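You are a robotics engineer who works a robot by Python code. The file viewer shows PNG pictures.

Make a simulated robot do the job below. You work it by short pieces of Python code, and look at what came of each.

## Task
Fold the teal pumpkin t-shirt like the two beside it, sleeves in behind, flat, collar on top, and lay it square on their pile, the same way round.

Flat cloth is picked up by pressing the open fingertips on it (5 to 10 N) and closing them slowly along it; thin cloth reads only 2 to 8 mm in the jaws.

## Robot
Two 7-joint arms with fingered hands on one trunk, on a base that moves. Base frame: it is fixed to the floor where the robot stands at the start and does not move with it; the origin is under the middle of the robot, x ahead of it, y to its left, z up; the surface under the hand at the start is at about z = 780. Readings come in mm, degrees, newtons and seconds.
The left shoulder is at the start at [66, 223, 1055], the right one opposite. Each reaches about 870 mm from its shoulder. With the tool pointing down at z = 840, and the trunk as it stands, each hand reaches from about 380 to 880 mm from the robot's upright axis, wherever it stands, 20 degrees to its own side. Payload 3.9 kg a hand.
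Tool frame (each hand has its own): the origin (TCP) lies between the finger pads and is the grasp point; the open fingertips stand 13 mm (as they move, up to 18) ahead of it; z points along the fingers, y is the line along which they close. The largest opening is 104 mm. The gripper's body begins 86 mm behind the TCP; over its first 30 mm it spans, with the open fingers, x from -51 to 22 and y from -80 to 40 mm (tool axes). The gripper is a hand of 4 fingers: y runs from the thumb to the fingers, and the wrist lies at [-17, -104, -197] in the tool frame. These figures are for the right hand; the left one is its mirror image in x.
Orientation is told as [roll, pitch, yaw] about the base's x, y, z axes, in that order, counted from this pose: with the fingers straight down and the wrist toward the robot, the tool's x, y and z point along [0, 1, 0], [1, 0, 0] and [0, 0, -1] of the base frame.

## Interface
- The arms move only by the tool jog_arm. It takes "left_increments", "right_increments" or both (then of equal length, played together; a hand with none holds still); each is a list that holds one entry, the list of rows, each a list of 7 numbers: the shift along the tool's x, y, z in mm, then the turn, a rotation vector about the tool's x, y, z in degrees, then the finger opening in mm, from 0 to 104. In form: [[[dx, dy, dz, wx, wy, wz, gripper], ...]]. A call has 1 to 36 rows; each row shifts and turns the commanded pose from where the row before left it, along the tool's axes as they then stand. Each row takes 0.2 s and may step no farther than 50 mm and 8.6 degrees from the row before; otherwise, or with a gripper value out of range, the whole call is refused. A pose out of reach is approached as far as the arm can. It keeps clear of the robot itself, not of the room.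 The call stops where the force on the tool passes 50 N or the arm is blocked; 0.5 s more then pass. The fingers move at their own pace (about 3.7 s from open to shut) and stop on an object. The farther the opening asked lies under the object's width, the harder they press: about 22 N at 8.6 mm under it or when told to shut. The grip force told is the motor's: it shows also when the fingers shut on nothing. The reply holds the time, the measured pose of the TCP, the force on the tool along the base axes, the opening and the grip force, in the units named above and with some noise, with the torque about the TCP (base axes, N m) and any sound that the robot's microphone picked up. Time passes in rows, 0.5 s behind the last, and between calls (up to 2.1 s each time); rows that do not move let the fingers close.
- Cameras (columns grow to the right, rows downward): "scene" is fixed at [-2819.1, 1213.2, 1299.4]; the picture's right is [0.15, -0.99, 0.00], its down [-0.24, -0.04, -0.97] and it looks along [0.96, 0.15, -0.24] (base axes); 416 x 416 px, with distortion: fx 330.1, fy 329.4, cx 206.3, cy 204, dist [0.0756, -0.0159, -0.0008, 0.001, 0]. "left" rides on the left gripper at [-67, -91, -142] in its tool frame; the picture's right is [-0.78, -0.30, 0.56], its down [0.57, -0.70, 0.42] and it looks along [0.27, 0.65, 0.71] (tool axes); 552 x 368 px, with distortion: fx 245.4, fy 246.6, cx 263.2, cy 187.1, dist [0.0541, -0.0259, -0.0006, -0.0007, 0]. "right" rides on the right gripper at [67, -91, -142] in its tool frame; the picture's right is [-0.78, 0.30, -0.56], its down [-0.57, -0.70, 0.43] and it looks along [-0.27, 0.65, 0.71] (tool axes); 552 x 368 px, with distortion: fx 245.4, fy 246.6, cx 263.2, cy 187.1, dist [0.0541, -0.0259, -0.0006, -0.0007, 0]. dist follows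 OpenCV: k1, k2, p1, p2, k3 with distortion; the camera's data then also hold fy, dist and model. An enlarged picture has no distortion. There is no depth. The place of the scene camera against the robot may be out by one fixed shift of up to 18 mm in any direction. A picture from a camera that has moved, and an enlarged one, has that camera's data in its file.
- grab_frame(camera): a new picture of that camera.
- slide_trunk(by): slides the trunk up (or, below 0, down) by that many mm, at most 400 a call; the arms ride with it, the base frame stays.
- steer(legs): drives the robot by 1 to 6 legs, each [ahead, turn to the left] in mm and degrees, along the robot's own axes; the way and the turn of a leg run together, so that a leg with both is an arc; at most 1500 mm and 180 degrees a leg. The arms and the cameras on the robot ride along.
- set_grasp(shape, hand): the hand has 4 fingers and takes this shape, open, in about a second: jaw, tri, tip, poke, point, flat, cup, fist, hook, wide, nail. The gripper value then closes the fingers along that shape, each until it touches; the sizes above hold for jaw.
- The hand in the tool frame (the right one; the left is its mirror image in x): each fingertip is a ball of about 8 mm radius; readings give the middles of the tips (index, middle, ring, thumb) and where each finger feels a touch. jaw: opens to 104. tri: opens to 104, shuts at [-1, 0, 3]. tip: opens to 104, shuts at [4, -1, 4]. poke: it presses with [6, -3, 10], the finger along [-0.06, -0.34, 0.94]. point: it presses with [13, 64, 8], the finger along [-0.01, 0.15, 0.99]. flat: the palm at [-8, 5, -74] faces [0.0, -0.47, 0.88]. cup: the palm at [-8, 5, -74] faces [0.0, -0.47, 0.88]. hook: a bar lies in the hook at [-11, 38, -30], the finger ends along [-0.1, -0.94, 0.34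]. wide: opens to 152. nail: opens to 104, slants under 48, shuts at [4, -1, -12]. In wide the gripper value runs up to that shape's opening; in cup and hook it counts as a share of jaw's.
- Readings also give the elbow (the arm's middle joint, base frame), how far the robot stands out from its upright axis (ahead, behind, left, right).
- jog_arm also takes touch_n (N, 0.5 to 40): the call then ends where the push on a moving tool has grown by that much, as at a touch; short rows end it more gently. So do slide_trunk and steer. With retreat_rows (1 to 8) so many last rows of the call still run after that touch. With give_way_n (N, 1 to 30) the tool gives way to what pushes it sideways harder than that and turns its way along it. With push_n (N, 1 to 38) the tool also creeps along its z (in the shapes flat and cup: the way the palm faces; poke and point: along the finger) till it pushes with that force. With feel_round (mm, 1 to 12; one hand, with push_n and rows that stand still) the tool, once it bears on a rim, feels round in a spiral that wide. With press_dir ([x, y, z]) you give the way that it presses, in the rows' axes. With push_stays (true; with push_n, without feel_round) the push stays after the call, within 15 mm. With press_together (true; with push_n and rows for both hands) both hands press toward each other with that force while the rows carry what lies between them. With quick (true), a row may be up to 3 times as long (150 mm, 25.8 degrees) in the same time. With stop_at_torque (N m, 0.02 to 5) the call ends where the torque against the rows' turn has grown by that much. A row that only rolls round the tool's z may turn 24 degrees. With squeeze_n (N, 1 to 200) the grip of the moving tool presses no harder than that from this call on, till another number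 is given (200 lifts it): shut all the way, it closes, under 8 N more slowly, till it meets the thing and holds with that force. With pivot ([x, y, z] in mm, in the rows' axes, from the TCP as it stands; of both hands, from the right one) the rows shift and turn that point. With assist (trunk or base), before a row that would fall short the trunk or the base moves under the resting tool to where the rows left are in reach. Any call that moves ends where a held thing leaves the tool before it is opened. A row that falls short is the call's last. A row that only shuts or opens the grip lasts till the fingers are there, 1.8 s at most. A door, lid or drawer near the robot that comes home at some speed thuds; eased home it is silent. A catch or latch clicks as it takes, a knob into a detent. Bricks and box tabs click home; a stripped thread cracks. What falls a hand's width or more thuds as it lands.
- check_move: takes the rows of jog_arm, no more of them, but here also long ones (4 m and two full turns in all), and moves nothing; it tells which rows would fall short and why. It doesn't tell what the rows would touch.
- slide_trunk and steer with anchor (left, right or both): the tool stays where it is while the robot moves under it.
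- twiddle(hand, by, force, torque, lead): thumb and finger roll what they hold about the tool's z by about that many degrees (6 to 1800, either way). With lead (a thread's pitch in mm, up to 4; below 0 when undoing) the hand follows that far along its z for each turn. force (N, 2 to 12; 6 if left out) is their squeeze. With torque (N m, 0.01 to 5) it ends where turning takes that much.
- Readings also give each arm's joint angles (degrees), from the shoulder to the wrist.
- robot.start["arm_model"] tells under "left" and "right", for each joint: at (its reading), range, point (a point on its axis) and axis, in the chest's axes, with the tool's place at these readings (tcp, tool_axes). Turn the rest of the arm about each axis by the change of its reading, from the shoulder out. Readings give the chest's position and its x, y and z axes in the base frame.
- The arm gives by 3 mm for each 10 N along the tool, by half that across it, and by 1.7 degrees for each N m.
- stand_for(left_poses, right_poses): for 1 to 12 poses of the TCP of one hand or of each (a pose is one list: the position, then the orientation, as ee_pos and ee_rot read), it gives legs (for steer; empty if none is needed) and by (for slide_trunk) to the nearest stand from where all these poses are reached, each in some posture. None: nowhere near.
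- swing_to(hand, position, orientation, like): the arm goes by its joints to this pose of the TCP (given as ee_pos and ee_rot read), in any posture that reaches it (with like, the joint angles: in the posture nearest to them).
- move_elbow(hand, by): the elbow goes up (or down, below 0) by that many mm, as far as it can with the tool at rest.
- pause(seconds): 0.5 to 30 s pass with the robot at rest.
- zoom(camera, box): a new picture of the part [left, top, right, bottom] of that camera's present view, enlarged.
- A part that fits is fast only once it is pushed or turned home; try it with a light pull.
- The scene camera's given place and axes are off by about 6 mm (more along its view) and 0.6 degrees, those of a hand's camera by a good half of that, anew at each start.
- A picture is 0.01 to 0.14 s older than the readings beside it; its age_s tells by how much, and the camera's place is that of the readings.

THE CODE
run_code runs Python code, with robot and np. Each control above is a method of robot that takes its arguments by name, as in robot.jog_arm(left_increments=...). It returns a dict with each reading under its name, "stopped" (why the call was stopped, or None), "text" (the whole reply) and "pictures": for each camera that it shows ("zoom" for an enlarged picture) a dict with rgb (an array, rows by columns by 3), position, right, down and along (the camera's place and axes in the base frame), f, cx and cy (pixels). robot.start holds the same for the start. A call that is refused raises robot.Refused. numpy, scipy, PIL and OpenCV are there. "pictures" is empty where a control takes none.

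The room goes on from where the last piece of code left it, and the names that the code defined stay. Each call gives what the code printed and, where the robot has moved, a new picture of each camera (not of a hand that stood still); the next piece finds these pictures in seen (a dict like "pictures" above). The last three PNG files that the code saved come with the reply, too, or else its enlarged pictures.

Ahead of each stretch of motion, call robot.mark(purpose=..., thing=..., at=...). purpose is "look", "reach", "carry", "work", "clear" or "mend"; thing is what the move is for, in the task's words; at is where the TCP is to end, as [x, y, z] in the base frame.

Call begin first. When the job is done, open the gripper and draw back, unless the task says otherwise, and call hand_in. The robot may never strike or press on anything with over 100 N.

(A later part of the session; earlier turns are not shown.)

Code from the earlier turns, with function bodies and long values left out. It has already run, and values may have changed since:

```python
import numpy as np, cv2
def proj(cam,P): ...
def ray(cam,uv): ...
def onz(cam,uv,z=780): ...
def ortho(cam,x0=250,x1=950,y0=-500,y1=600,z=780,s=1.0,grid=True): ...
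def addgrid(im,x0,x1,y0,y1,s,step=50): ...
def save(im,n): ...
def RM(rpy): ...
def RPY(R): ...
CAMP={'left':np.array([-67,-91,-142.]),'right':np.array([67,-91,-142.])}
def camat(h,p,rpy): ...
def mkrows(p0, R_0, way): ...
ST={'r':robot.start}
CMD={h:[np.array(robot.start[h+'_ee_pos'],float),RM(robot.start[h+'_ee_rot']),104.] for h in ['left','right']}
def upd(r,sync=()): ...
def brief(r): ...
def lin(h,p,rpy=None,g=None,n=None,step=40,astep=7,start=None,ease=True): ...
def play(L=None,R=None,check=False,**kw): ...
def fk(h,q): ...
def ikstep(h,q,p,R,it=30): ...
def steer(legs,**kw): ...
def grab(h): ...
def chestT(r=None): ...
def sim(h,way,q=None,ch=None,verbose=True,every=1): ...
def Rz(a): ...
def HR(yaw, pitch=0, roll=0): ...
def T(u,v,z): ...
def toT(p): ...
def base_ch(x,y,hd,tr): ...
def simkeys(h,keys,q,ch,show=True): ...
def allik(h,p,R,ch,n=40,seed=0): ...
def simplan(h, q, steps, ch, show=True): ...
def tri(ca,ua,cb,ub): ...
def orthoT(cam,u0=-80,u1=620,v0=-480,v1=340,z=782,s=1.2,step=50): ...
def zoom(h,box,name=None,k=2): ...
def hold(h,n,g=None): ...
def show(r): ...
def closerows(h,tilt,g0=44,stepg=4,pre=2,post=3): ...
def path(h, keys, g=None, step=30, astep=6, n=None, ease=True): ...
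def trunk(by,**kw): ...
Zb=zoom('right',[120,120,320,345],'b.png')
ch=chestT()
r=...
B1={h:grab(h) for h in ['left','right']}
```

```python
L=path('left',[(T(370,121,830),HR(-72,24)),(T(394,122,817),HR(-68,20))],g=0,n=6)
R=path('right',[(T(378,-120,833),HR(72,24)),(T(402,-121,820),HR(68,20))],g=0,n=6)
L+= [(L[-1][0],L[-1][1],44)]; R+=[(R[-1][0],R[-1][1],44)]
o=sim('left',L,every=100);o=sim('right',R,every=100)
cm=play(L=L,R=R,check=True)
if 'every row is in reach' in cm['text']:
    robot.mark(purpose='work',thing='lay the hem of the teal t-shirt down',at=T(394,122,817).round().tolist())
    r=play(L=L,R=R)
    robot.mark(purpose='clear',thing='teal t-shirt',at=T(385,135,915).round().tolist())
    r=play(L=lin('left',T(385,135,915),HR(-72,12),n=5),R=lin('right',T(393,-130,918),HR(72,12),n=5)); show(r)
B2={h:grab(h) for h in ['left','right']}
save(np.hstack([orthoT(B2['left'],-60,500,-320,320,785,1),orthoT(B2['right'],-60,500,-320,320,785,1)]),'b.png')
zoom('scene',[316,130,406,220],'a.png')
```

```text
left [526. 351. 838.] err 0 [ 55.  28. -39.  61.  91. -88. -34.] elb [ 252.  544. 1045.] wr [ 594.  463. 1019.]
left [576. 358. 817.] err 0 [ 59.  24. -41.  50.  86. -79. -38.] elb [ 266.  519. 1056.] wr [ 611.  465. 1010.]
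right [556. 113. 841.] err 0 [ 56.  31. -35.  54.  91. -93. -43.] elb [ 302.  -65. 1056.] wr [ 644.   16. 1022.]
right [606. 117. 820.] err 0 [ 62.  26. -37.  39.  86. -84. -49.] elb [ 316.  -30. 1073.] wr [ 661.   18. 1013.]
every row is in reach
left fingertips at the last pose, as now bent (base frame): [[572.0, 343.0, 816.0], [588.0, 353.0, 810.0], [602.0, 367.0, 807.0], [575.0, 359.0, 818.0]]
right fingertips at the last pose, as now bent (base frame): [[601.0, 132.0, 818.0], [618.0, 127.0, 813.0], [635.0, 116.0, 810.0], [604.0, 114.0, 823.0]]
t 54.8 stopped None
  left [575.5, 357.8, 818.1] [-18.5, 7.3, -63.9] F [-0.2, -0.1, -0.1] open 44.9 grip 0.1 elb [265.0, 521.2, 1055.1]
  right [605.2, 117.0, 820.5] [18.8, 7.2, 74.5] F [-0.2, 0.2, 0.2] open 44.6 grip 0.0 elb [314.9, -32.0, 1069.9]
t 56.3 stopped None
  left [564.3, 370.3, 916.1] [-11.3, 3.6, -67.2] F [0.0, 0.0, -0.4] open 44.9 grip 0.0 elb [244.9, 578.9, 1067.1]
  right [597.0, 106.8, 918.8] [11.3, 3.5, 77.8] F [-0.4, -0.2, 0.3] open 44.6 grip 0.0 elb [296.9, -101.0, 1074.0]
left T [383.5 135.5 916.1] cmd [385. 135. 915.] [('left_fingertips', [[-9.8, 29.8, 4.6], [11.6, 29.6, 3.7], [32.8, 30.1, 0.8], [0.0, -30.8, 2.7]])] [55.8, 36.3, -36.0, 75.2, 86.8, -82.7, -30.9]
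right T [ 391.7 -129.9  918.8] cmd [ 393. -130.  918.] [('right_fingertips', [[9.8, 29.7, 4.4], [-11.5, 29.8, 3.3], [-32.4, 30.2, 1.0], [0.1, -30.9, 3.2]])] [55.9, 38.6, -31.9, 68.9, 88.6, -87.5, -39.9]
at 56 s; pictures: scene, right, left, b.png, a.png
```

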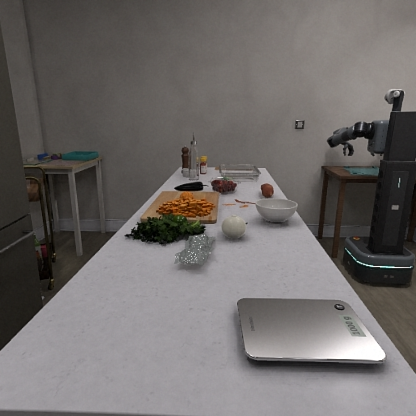

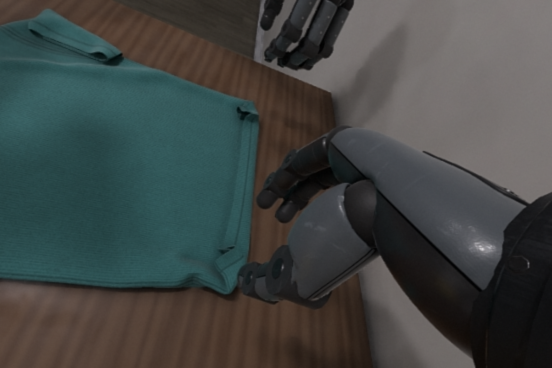

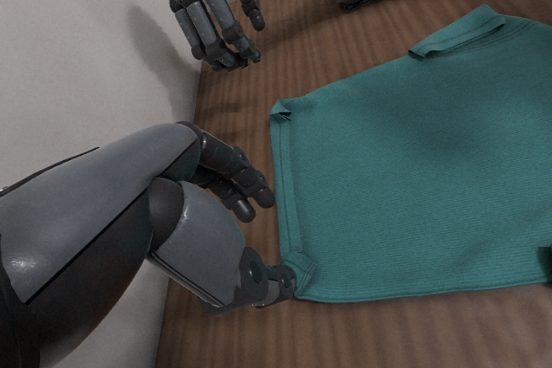

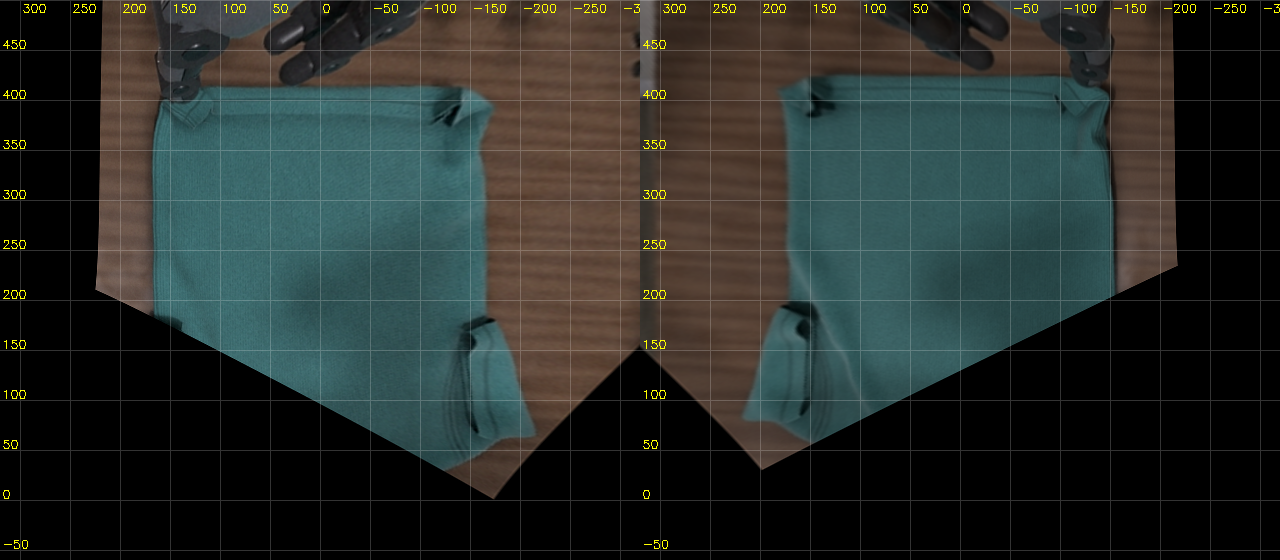

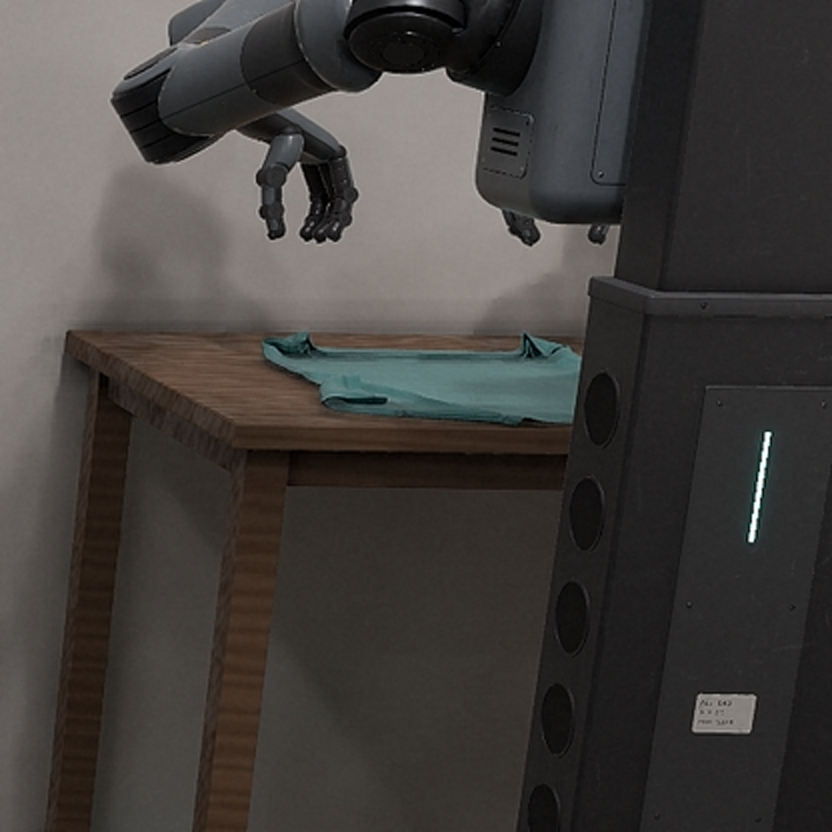

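```python
Za=zoom('left',[250,220,370,320],'a.png'); Zb=zoom('right',[180,215,290,305],'b.png')
Zc=zoom('left',[255,80,325,140]); Zd=zoom('right',[210,85,280,140]); Ze=zoom('left',[400,0,520,75]); Zf=zoom('right',[15,0,135,75])
save(np.vstack([np.hstack([Zc['rgb'],Zd['rgb']]),np.hstack([Ze['rgb'],Zf['rgb']])]),'c.png')
```

```text
at 56 s; pictures: a.png, b.png, c.png
```

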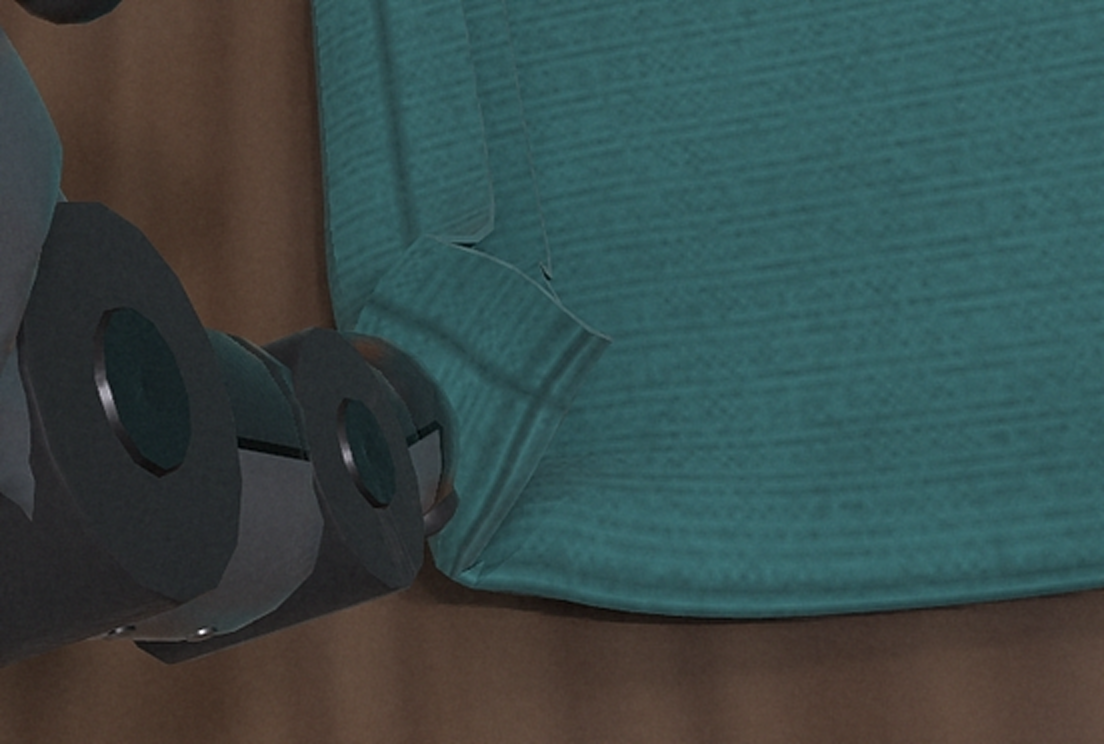

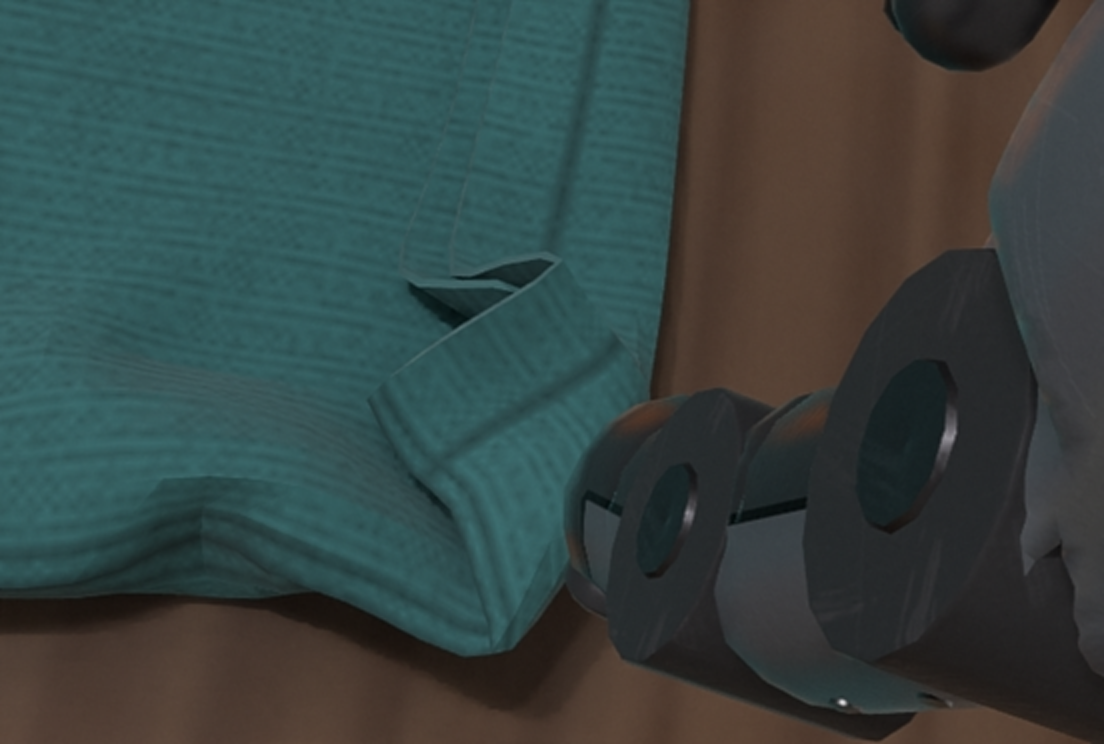

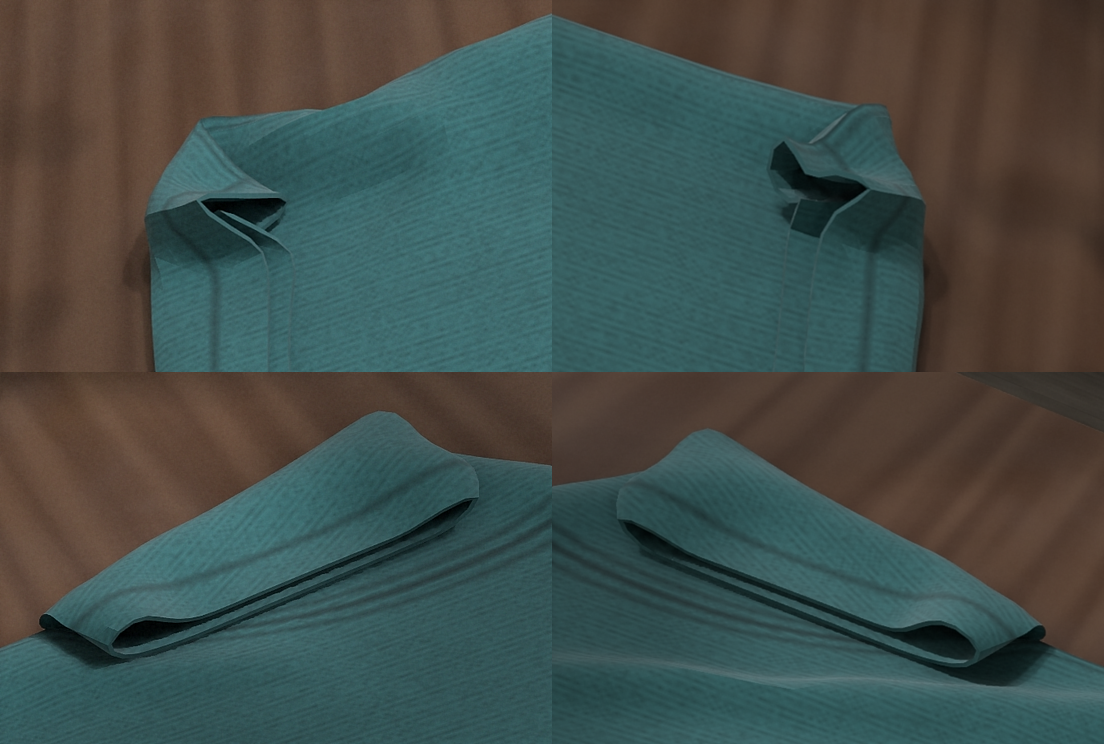

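```python
robot.mark(purpose='mend',thing='smooth out the turned-back hem of the teal t-shirt',at=T(342,122,797).round().tolist())
# pitch<0: fingers point a little away from the robot, so that the thumb is the lowest tip
L=path('left',[(T(355,126,860),HR(-20,-2)),(T(342,122,806),HR(-3,-6))],g=24,n=13)
R=path('right',[(T(363,-118,862),HR(20,-2)),(T(350,-112,809),HR(3,-6))],g=24,n=13)
o=sim('left',L,every=100);o=sim('right',R,every=100)
cm=play(L=L,R=R,check=True)
if 'every row is in reach' in cm['text']:
    r=play(L=L,R=R)
    r=play(L=hold('left',7),R=hold('right',7),push_n=3); show(r); print(r['left_wrist_torque'],r['right_wrist_torque'])
    zoom('left',[180,120,400,340],'a.png'); zoom('right',[135,120,355,340],'b.png')
```

```text
left [564. 369. 914.] err 0 [ 54.  37. -36.  79.  85. -80. -26.] elb [ 238.  586. 1062.] wr [ 570.  475. 1111.]
left [524. 353. 806.] err 0 [ 27.  34. -50. 105.   6. -70.  60.] elb [137. 590. 954.] wr [399. 364. 991.]
right [596. 107. 917.] err 0 [ 54.  40. -32.  73.  87. -85. -35.] elb [ 290. -110. 1068.] wr [ 621.    4. 1113.]
right [554. 121. 809.] err 0 [ 22.  38. -42. 106.  11. -65.  51.] elb [ 173. -142.  955.] wr [433.  87. 994.]
every row is in reach
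left fingertips at the last pose, as now bent (base frame): [[554.0, 344.0, 806.0], [553.0, 365.0, 807.0], [552.0, 386.0, 811.0], [493.0, 352.0, 801.0]]
right fingertips at the last pose, as now bent (base frame): [[582.0, 136.0, 809.0], [584.0, 115.0, 810.0], [587.0, 94.0, 812.0], [523.0, 117.0, 804.0]]
t 59.4 stopped None
  left [523.6, 352.9, 807.1] [0.3, -6.0, 2.2] F [0.0, -0.2, 0.1] open 24.8 grip 0.1 elb [135.9, 588.9, 950.9]
  right [553.2, 121.1, 810.3] [-0.3, -6.1, 8.2] F [0.1, 0.1, 0.1] open 23.1 grip 0.1 elb [172.0, -141.0, 952.0]
t 61.1 stopped None
  left [524.5, 352.6, 799.1] [0.3, -6.0, 2.0] F [0.0, 0.0, 0.1] open 24.8 grip 0.0 elb [134.0, 587.0, 949.0]
  right [554.0, 121.2, 801.7] [-0.3, -6.1, 8.3] F [-0.4, -0.1, 0.1] open 23.1 grip 0.0 elb [169.9, -139.1, 950.1]
left T [342.2 121.5 799.1] cmd [342.2 121.5 799.1] [('left_fingertips', [[-8.7, 19.9, 4.6], [11.5, 19.4, 3.9], [30.7, 20.6, 0.1], [0.5, -20.4, 2.7]])] [26.3, 33.6, -49.4, 104.1, 5.4, -69.2, 59.4]
right T [ 350.2 -111.6  801.7] cmd [ 350.2 -111.6  801.7] [('right_fingertips', [[8.6, 19.1, 4.2], [-10.8, 19.2, 3.8], [-31.4, 20.1, -0.2], [0.1, -21.5, 3.2]])] [21.4, 37.4, -41.3, 105.3, 10.0, -64.6, 50.7]
[0.01, 0.01, 0.01] [0.02, -0.04, -0.01]
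at 61 s; pictures: scene, right, left, a.png, b.png
```

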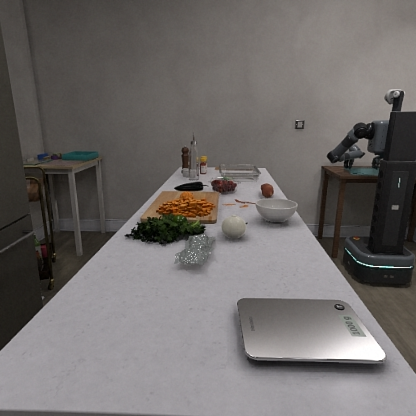

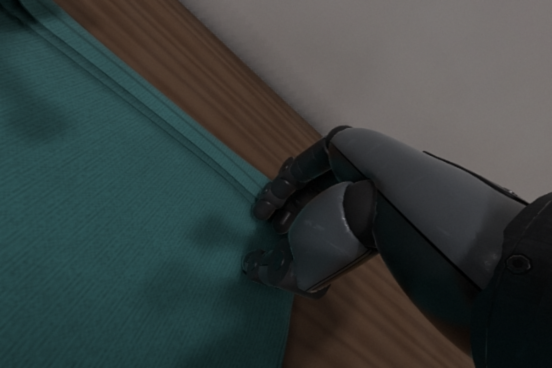

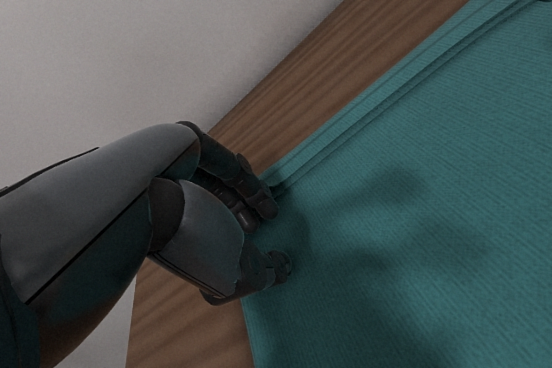

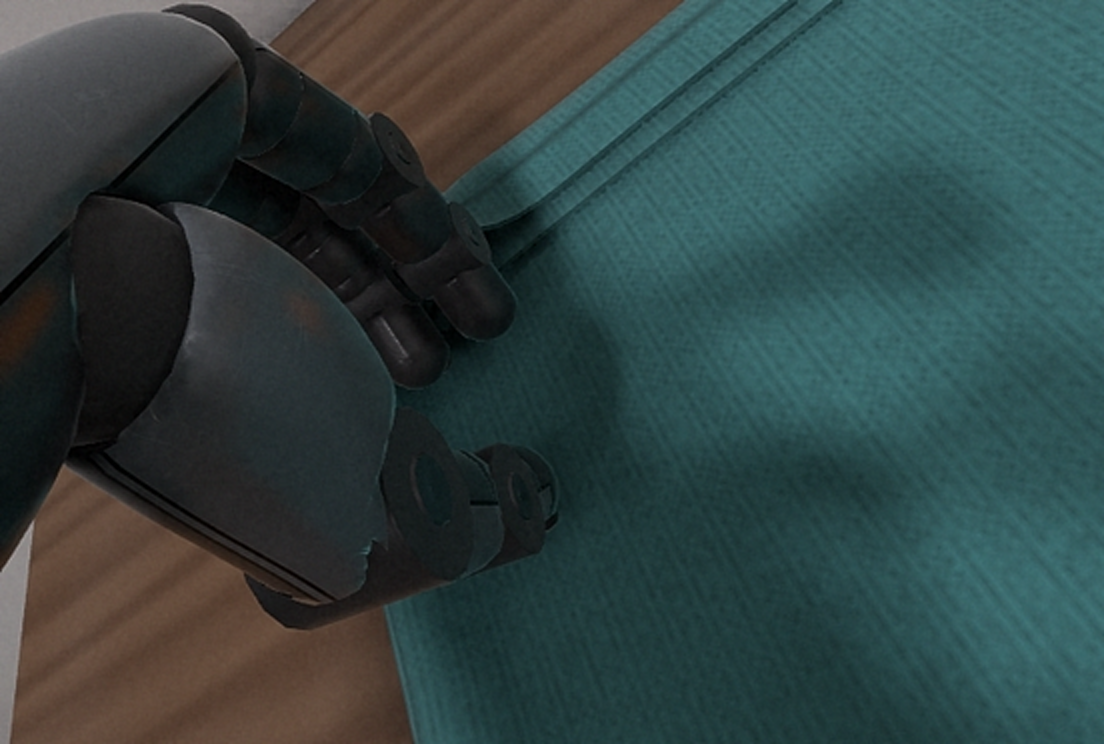

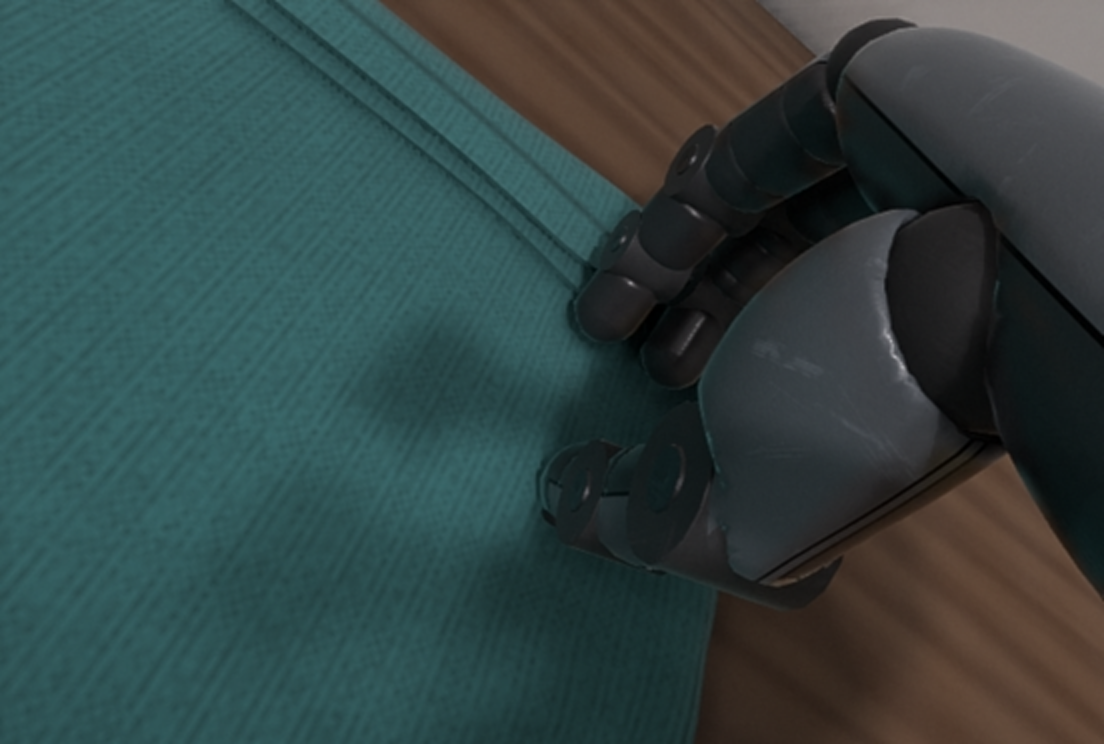

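```python
r=play(L=hold('left',7),R=hold('right',7),push_n=3.5); print(r['left_wrist_torque'],r['right_wrist_torque'])
def thumbtool(g): return np.array([0,-(8.5+g*0.492),np.interp(g,[0,44,104],[3,3,1])])
def spread(h,yaw,g0,g1,p0,p1,dz=-0.8,n=16):
    p,R,_=CMD[h]; th=p+R@thumbtool(g0)+[0,0,dz]; out=[]
    for i in range(1,n+1):
        t=i/n; g=g0+(g1-g0)*t; Q=HR(yaw,p0+(p1-p0)*min(1,t*1.3)); out.append((th-Q@thumbtool(g),Q,g))
    return out
if min(r['left_contact_force'][2],r['right_contact_force'][2])>1.5:
    robot.mark(purpose='mend',thing='smooth out the turned-back hem of the teal t-shirt',at=T(382,122,796).round().tolist())
    r=play(L=spread('left',-3,24,104,-6,-2.5),R=spread('right',3,24,104,-6,-2.5)); show(r)
zoom('left',[180,100,420,360],'a.png'); zoom('right',[115,100,355,360],'b.png')
```

```text
t 63.0 stopped None
  left [524.3, 352.5, 795.4] [0.3, -6.0, 2.0] F [-0.3, 0.1, 4.3] open 23.1 grip 0.2 elb [134.1, 585.8, 948.1]
  right [554.2, 120.9, 798.0] [-0.3, -6.1, 8.3] F [-0.7, -0.6, 4.2] open 20.5 grip 0.0 elb [170.0, -138.1, 950.0]
[0.02, 0.08, 0.01] [-0.04, 0.07, -0.01]
t 66.9 stopped None
  left [563.9, 354.7, 791.7] [0.2, -2.7, 2.4] F [-0.7, 0.0, 1.8] open 93.1 grip 0.0 elb [167.0, 566.9, 959.1]
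  right [593.3, 127.1, 794.1] [0.1, -2.5, 8.5] F [-1.0, -0.3, 4.0] open 93.7 grip 0.1 elb [205.8, -114.1, 960.1]
left T [381.6 120.  791.7] cmd [381.6 119.5 793.1] [('left_fingertips', [[-12.0, 59.5, 2.9], [11.1, 59.6, 4.3], [34.6, 60.1, 1.5], [-0.4, -60.7, 0.4]])] [32.6, 29.8, -48.4, 93.3, 12.0, -67.6, 55.7]
right T [ 389.9 -109.4  794.1] cmd [ 390.  -109.9  795.7] [('right_fingertips', [[12.3, 56.9, 2.9], [-11.8, 60.2, 3.8], [-35.1, 59.6, -0.3], [0.5, -60.0, 0.5]])] [29.1, 33.8, -41.5, 94.1, 17.0, -63.9, 46.5]
at 68 s; pictures: scene, right, left, a.png, b.png
```

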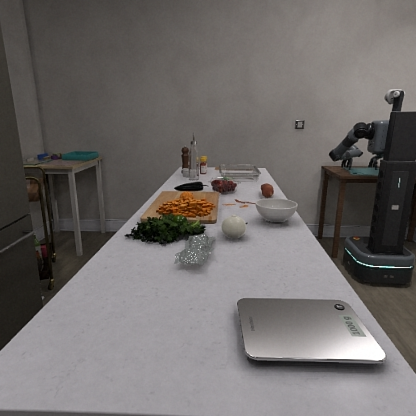

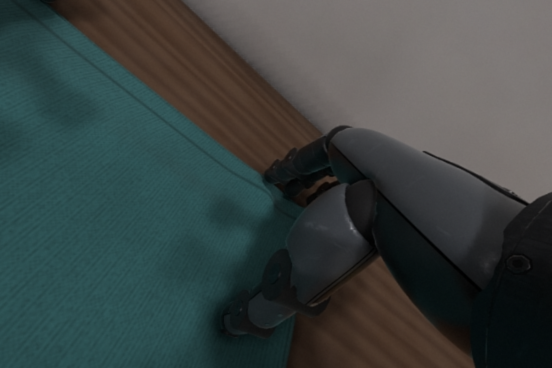

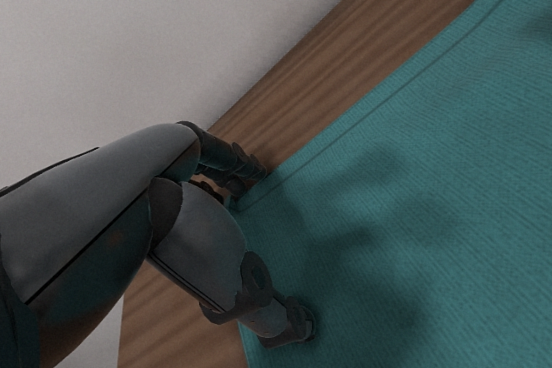

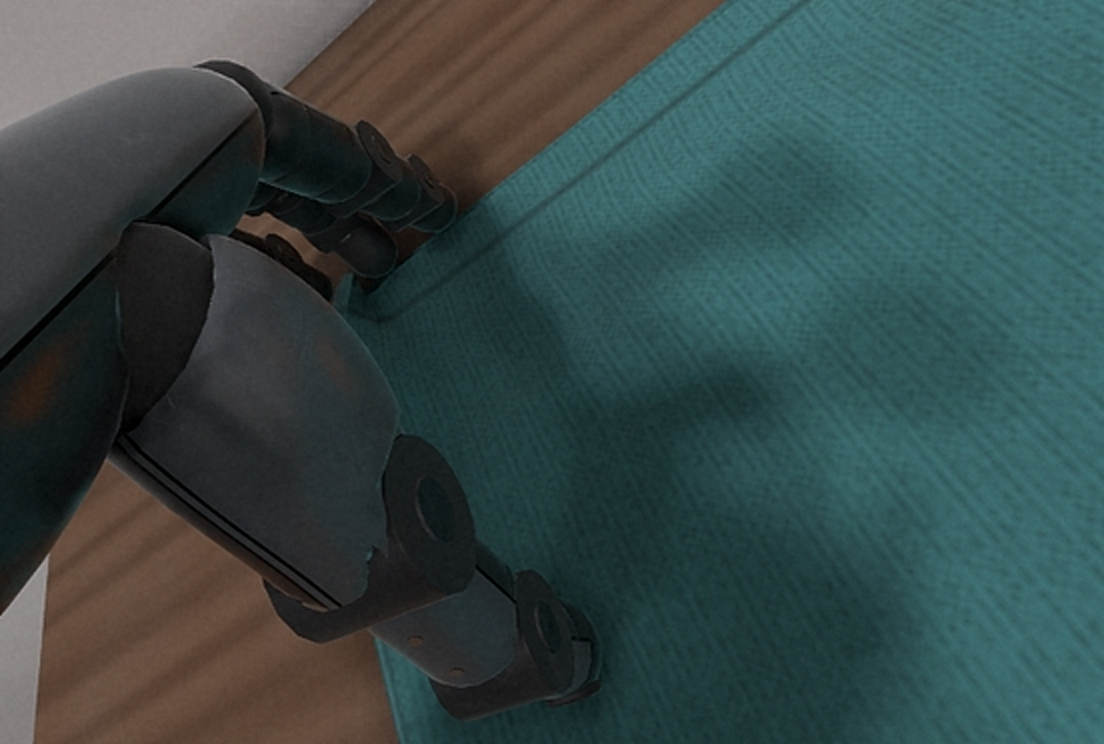

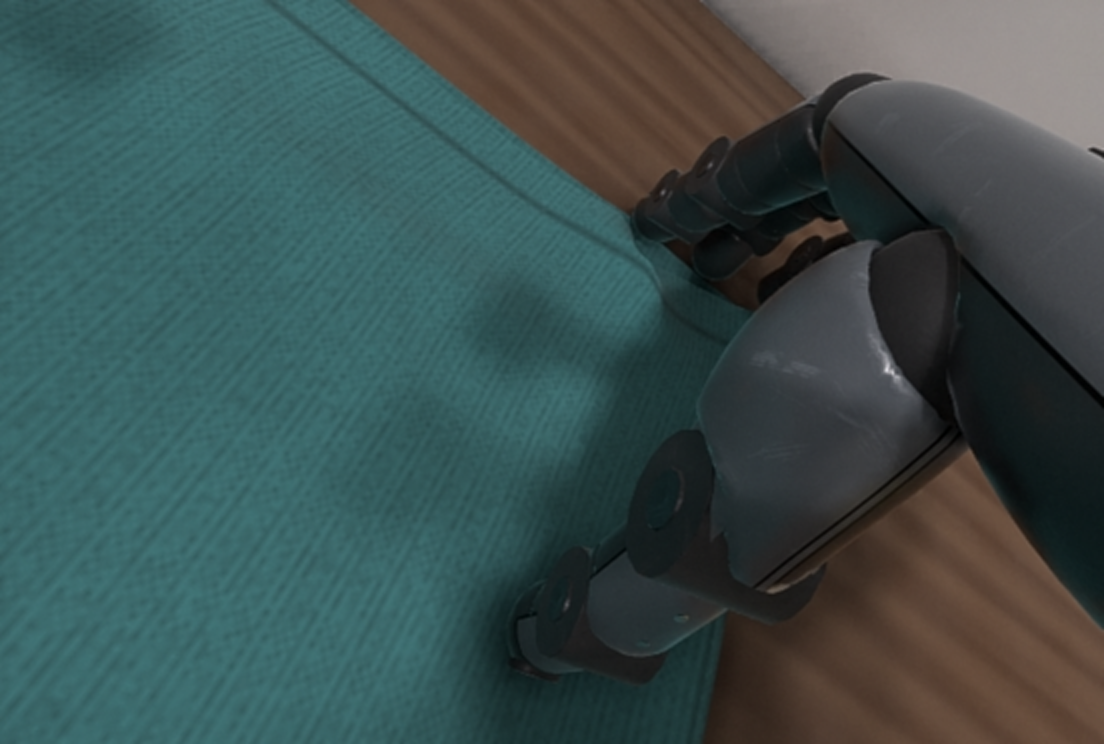

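```python
def segd(a,b,c,d):
    t=np.linspace(0,1,15)[:,None]; P=a+(b-a)*t; Q=c+(d-c)*t
    return np.linalg.norm(P[:,None]-Q[None],axis=-1).min()
def simboth(keysL,keysR,ch,qL=None,qR=None,show=True):
    q={'left':np.array(ST['r']['left_joint angles'] if qL is None else qL),'right':np.array(ST['r']['right_joint angles'] if qR is None else qR)}
    c,A=ch
    for kl,kr in zip(keysL,keysR):
        o={};w={}
        for h,k in (('left',kl),('right',kr)):
            p,R,_,_=fk(h,q[h]); w[h]=lin(h,k[0],k[1],40,n=14,start=[A@p+c,A@R,40]); o[h]=sim(h,w[h],q=q[h],ch=ch,verbose=False); q[h]=o[h][-1][0]
        dm=1e9
        for i in range(14):
            S={}
            for h in o:
                pts=o[h][i][2]; p,R,_=w[h][i]; cam=p+R@CAMP[h]
                S[h]=[(pts[1],pts[3],65),(pts[3],pts[5],55),(pts[5],p+R@[0,-10,-80],50),(p+R@[0,0,-80],p,35),(cam,cam,28)]
            dm=min(dm,min(segd(a,b,c_,d)-r1-r2 for a,b,r1 in S['left'] for c_,d,r2 in S['right']))
        if show:
            for h,k in (('left',kl),('right',kr)):
                print(h[0],toT(k[0]).round(),'err %.0f'%max(a[1] for a in o[h]),q[h].round(),'elb',o[h][-1][2][3].round(),'zmin %.0f'%min(a[2][3][2] for a in o[h]),'ymin %.0f'%min(a[2][3][1] for a in o[h]))
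            print('   gap %.0f'%dm)
    return q['left'],q['right']
ch=chestT()
up=simboth([(T(375,125,900),HR(-15))],[(T(385,-100,900),HR(15))],ch,show=False)
for dz in (0,-60):
    print('--- trunk',dz)
    c2=(ch[0]+[0,0,dz],ch[1])
    KL=[(T(85,180,860),HR(-97)),(T(85,180,800),HR(-97)),(T(95,100,880),HR(-80)),(T(110,-27,812),HR(-65))]
    KR=[(T(400,140,860),HR(75,-8)),(T(400,140,797),HR(75,-8)),(T(400,105,835),HR(75,-8,20)),(T(400,62,815),HR(75,-8,45))]
    a=simboth(KL,KR,c2,*up)
    KR=[(T(85,-175,880),HR(97)),(T(85,-175,800),HR(97)),(T(95,-100,880),HR(80)),(T(110,27,815),HR(65))]
    KL=[(T(395,-135,880),HR(-75,-8)),(T(395,-135,797),HR(-75,-8)),(T(395,-105,835),HR(-75,-8,-20)),(T(395,-62,815),HR(-75,-8,-45))]
    simboth(KL,KR,c2,*a)
```

```text
--- trunk 0
l [ 85. 180. 860.] err 0 [  6.  73. -23. 144.  90. -65. -42.] elb [  16.  721. 1073.] zmin 998 ymin 606
r [400. 140. 860.] err 0 [ 60.  16. -52.  70.  65. -57. -26.] elb [ 304.   18. 1043.] zmin 1001 ymin -127
   gap 91
l [ 85. 180. 800.] err 0 [  4.  69. -32. 138.  81. -61. -46.] elb [  12.  711. 1046.] zmin 1046 ymin 711
r [400. 140. 797.] err 0 [ 57.  12. -54.  62.  65. -51. -31.] elb [ 293.   31. 1026.] zmin 1026 ymin 18
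   gap 165
l [ 95. 100. 880.] err 27 [  7.  48. -31. 144.  58. -78. -13.] elb [ 36. 654. 966.] zmin 966 ymin 654
r [400. 105. 835.] err 0 [ 47.  21. -41.  73.  81. -48. -45.] elb [274. -30. 998.] zmin 998 ymin -30
   gap 153
l [110. -27. 812.] err 0 [ 14.  26. -57. 129.  23. -74.   8.] elb [ 75. 555. 907.] zmin 907 ymin 555
r [400.  62. 815.] err 0 [ 39.  16. -20.  58. 109. -57. -80.] elb [247. -26. 966.] zmin 966 ymin -37
   gap 88
l [ 395. -135.  880.] err 0 [ 63.   3. -44.  60.  55. -61. -25.] elb [ 268.  407. 1045.] zmin 909 ymin 407
r [  85. -175.  880.] err 0 [ -8.  78.  -3. 140. 105. -69. -56.] elb [  57. -281. 1103.] zmin 956 ymin -281
   gap -73
l [ 395. -135.  797.] err 0 [ 60.  -2. -47.  48.  56. -51. -32.] elb [ 256.  388. 1030.] zmin 1030 ymin 388
r [  85. -175.  800.] err 0 [ -6.  73. -18. 134.  93. -65. -61.] elb [  57. -271. 1068.] zmin 1068 ymin -281
   gap 161
l [ 395. -105.  835.] err 0 [ 47.   8. -36.  67.  68. -48. -41.] elb [232. 454. 986.] zmin 986 ymin 392
r [  95. -100.  880.] err 32 [ -2.  66. -16. 144.  77. -67. -25.] elb [  71. -257. 1038.] zmin 1038 ymin -271
   gap 150
l [395. -62. 815.] err 0 [ 39.   7. -17.  58.  98. -53. -77.] elb [203. 463. 957.] zmin 957 ymin 456
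r [110.  27. 815.] err 4 [ 10.  41. -50. 137.  33. -69.   3.] elb [ 110. -163.  939.] zmin 939 ymin -254
   gap 102
--- trunk -60
l [ 85. 180. 860.] err 26 [  5.  70. -10. 144.  97. -74. -37.] elb [  17.  718. 1004.] zmin 939 ymin 606
r [400. 140. 860.] err 0 [ 63.  18. -48.  74.  66. -63. -23.] elb [ 313.   14. 1003.] zmin 942 ymin -127
   gap 91
l [ 85. 180. 800.] err 1 [  2.  67. -20. 144.  87. -70. -42.] elb [  7. 711. 985.] zmin 985 ymin 711
r [400. 140. 797.] err 0 [ 59.  15. -51.  69.  64. -57. -26.] elb [303.  20. 980.] zmin 980 ymin 14
   gap 160
l [ 95. 100. 880.] err 46 [   7.   24.  -21.  144.   55. -105.  -16.] elb [ 48. 556. 841.] zmin 841 ymin 556
r [400. 105. 835.] err 0 [ 49.  23. -38.  80.  78. -52. -37.] elb [281. -39. 950.] zmin 950 ymin -39
   gap 153
l [110. -27. 812.] err 0 [ 11.  15. -50. 133.  21. -89.   1.] elb [ 66. 503. 829.] zmin 829 ymin 503
r [400.  62. 815.] err 0 [ 37.  20. -20.  71. 105. -55. -68.] elb [242. -45. 906.] zmin 906 ymin -50
   gap 93
l [ 395. -135.  880.] err 0 [ 63.  -2. -32.  62.  47. -71. -26.] elb [267. 389. 990.] zmin 831 ymin 389
r [  85. -175.  880.] err 0 [ -7.  73.   9. 142. 110. -80. -50.] elb [  57. -276. 1024.] zmin 902 ymin -276
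   gap -73
l [ 395. -135.  797.] err 0 [ 58.  -4. -35.  56.  46. -62. -31.] elb [253. 384. 966.] zmin 966 ymin 384
r [  85. -175.  800.] err 0 [ -9.  71.  -4. 139.  98. -74. -56.] elb [  48. -271. 1005.] zmin 1005 ymin -276
   gap 161
l [ 395. -105.  835.] err 0 [ 46.   2. -25.  73.  57. -60. -38.] elb [227. 431. 921.] zmin 921 ymin 387
r [  95. -100.  880.] err 57 [  2.  67.  -6. 144.  88. -73. -20.] elb [  84. -259.  989.] zmin 989 ymin -271
   gap 150
l [395. -62. 815.] err 0 [ 36.   2. -10.  71.  83. -58. -64.] elb [190. 448. 885.] zmin 885 ymin 433
r [110.  27. 815.] err 27 [ 11.  36. -43. 143.  37. -82.   3.] elb [ 118. -141.  867.] zmin 867 ymin -258
   gap 91
at 68 s; pictures: none, as the robot has not moved
```

```python
def gapcheck(L,R):
    n=max(len(L),len(R)); L=L+[L[-1]]*(n-len(L)); R=R+[R[-1]]*(n-len(R))
    o={'left':sim('left',L,verbose=False),'right':sim('right',R,verbose=False)}; w={'left':L,'right':R}; ds=[]
    for i in range(n):
        S={}
        for h in o:
            pts=o[h][i][2]; p,Rm,_=w[h][i]; cam=p+Rm@CAMP[h]
            S[h]=[(pts[1],pts[3],65),(pts[3],pts[5],55),(pts[5],p+Rm@[0,-10,-80],50),(p+Rm@[0,0,-80],p,35),(cam,cam,28)]
        ds.append(min(segd(a,b,c_,d)-r1-r2 for a,b,r1 in S['left'] for c_,d,r2 in S['right']))
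    for h in o:
        E=np.array([a[2][3] for a in o[h]])
        print(h,'err %.0f'%max(a[1] for a in o[h]),'q',o[h][-1][0].round(),'elb',E[-1].round(),'ymin %.0f zmin %.0f'%(E[:,1].min(),E[:,2].min()))
    # door: frame/leaf plane and handle, against the right arm
    dd=1e9
    for a in o['right']:
        pts=a[2]
        for A_,B_,rad in ((pts[1],pts[3],70),(pts[3],pts[5],65)):
            dd=min(dd,segd(A_,B_,np.array([0,-322,1025.]),np.array([120,-318,1025.]))-rad-10)
            for P in A_+(B_-A_)*np.linspace(0,1,12)[:,None]:
                d=(P[1]-(-360-0.095*(227-P[0]))) if P[0]<227 else min(np.hypot(P[0]-227,P[1]+360),P[1]-(-470+0.095*(P[0]-330)))
                dd=min(dd,d-rad)
    print('arm gap %.0f  door gap %.0f'%(min(ds),dd)); return min(ds),dd,o
robot.mark(purpose='reach',thing='left sleeve and left hem corner of the teal t-shirt',at=T(88,178,865).round().tolist())
r=trunk(40)
L=path('left',[(T(290,160,872),HR(-35)),(T(88,178,865),HR(-92))],g=84,n=19)
R=path('right',[(T(392,-40,860),HR(28,-2)),(T(400,138,850),HR(78,-5))],g=36,n=19)
g1,g2,_=gapcheck(L,R); cm=play(L=L,R=R,check=True)
if g1>0 and 'every row is in reach' in cm['text']:
    r=play(L=L,R=R); show(r)
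    B3={h:grab(h) for h in ['left','right']}
    save(np.hstack([orthoT(B3['left'],-60,500,-280,320,785,1),orthoT(B3['right'],-60,500,-280,320,785,1)]),'b.png')
    zoom('left',[200,160,420,360],'a.png');zoom('right',[150,100,370,320],'c.png')
```

```text
t 70.0 stopped None
  left [565.2, 355.1, 830.1] [0.2, -2.8, 2.5] F [0.0, -0.2, -0.1] open 95.7 grip 0.1 elb [167.1, 567.9, 1001.1]
  right [594.4, 127.4, 832.0] [0.1, -2.6, 8.5] F [0.1, 0.3, 0.1] open 99.7 grip 0.1 elb [205.0, -115.0, 1000.0]
left err 0 q [ 14.  81. -40. 143.  85. -50. -38.] elb [  33.  729. 1149.] ymin 579 zmin 1003
right err 0 q [ 61.  13. -55.  59.  73. -54. -35.] elb [ 304.   36. 1084.] ymin -115 zmin 1003
arm gap 57  door gap 143
every row is in reach
left fingertips at the last pose, as now bent (base frame): [[258.0, 325.0, 863.0], [281.0, 326.0, 862.0], [305.0, 327.0, 865.0], [263.0, 445.0, 865.0]]
right fingertips at the last pose, as now bent (base frame): [[577.0, 433.0, 847.0], [600.0, 433.0, 848.0], [623.0, 430.0, 854.0], [574.0, 315.0, 848.0]]
t 74.9 stopped None
  left [266.9, 384.6, 866.1] [0.1, -0.2, -86.5] F [0.1, -0.1, 0.0] open 84.5 grip 0.0 elb [29.9, 728.9, 1146.0]
  right [581.2, 374.6, 849.7] [-4.7, -0.8, 83.0] F [-0.2, 0.1, 0.0] open 35.6 grip 0.0 elb [301.9, 38.9, 1080.9]
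left T [ 88.6 177.2 866.1] cmd [ 88. 178. 865.] [('left_fingertips', [[-11.0, 50.0, 4.4], [11.9, 50.3, 4.5], [34.0, 50.4, 1.6], [-0.3, -50.1, 3.0]])] [12.6, 80.2, -38.8, 142.9, 84.9, -50.3, -37.6]
right T [400.7 138.2 849.7] cmd [400. 138. 850.] [('right_fingertips', [[9.1, 25.2, 3.1], [-10.2, 24.8, 4.0], [-32.0, 25.4, 0.1], [0.5, -27.3, 3.8]])] [60.8, 11.7, -53.3, 58.5, 71.5, -55.1, -35.4]
at 75 s; pictures: scene, right, left, b.png, a.png, c.png
```

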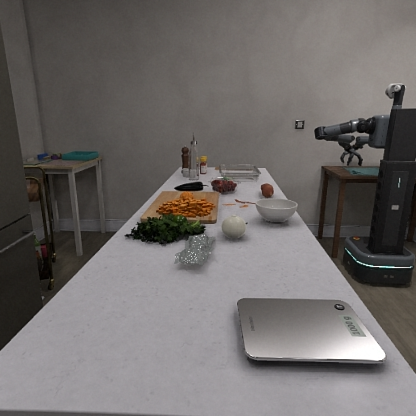

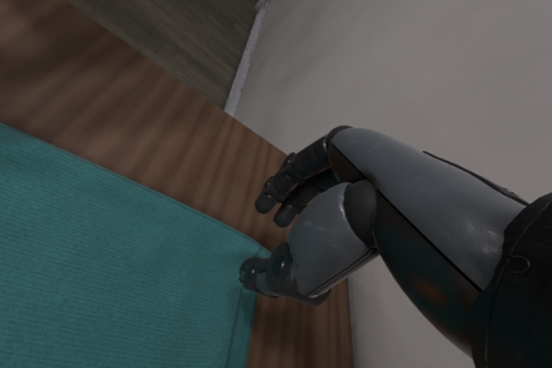

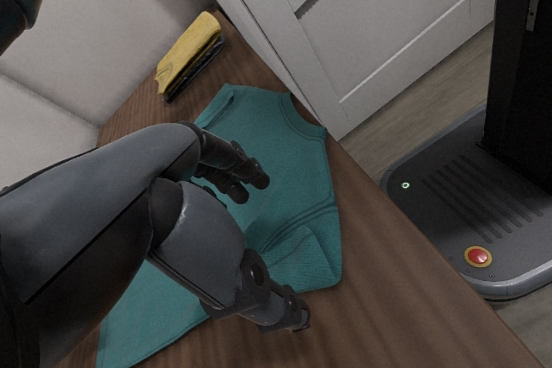

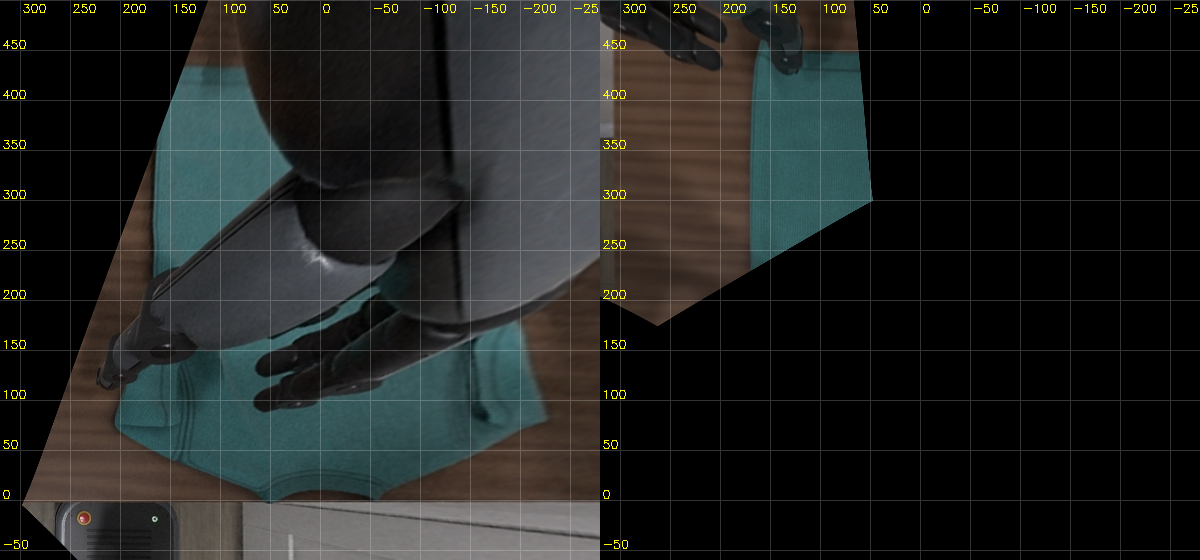

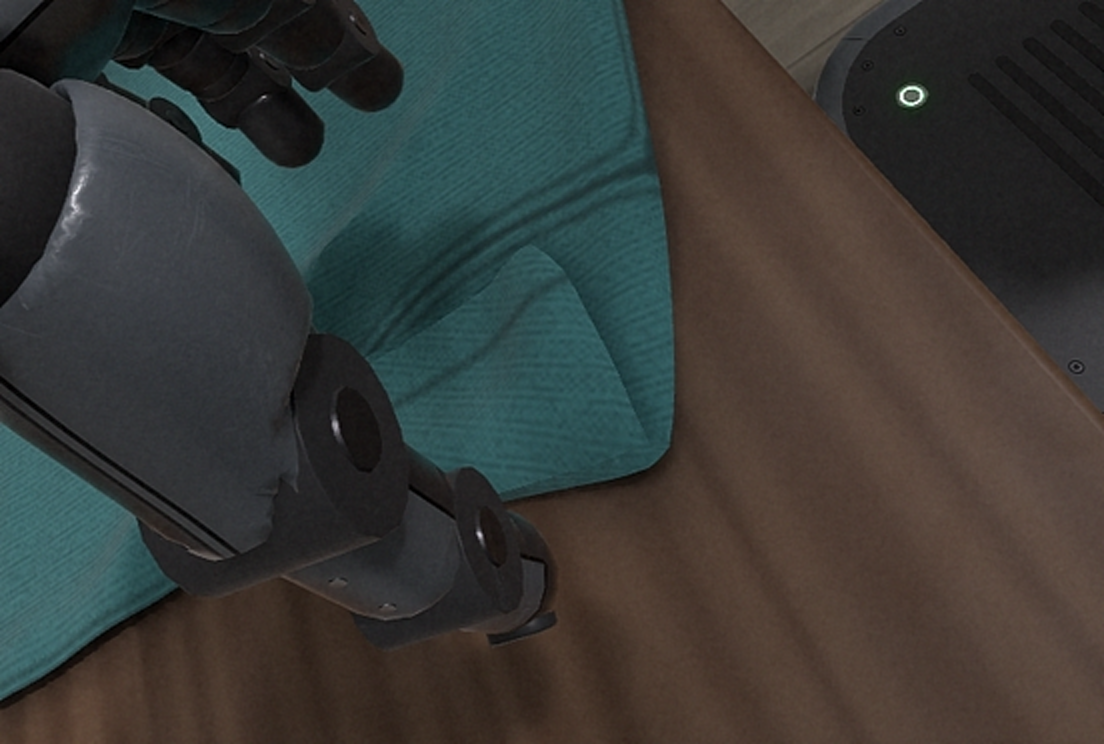

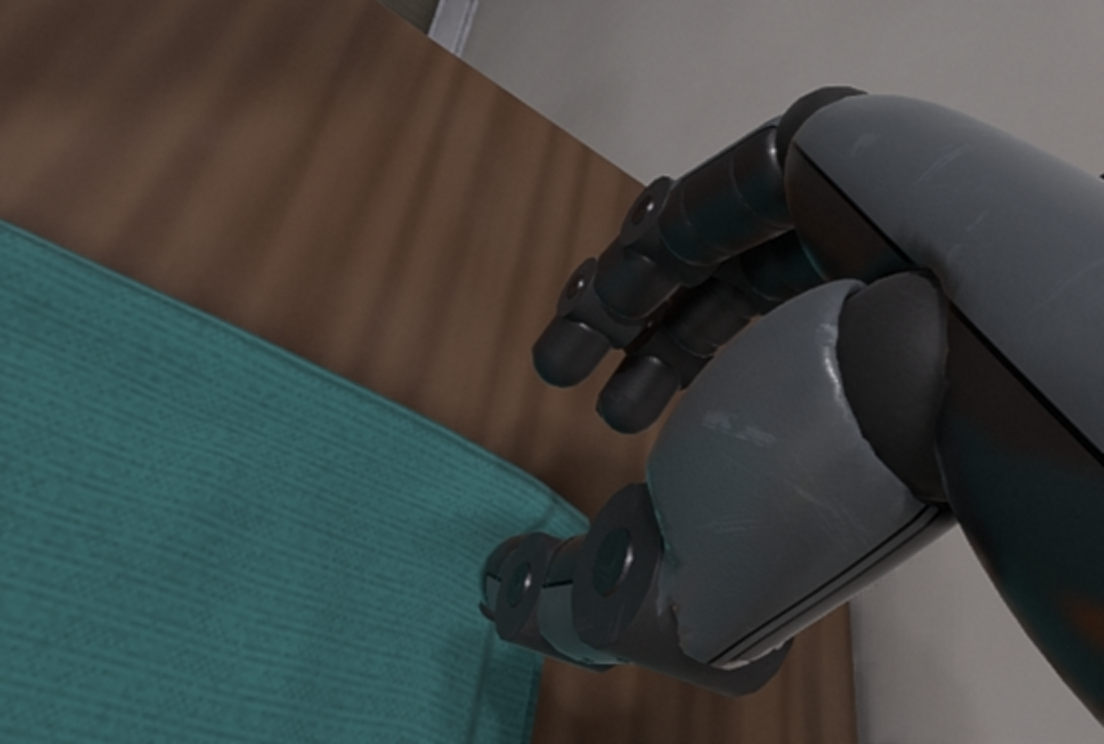

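```python
Zl=zoom('left',[200,160,420,360]); Zr=zoom('right',[150,100,370,320])
save(np.hstack([orthoT(Zl,20,200,90,250,792,3.5,20),orthoT(Zr,300,480,60,220,784,3.5,20)]),'a.png')
zoom('scene',[330,150,375,195],'b.png')
print(toT(onz(B3['left'],[[327,138],[289,93]],784)).round(1))
```

```text
[[  3.6  63.9 784. ]
 [  2.  -55.1 784. ]]
at 75 s; pictures: a.png, b.png
```

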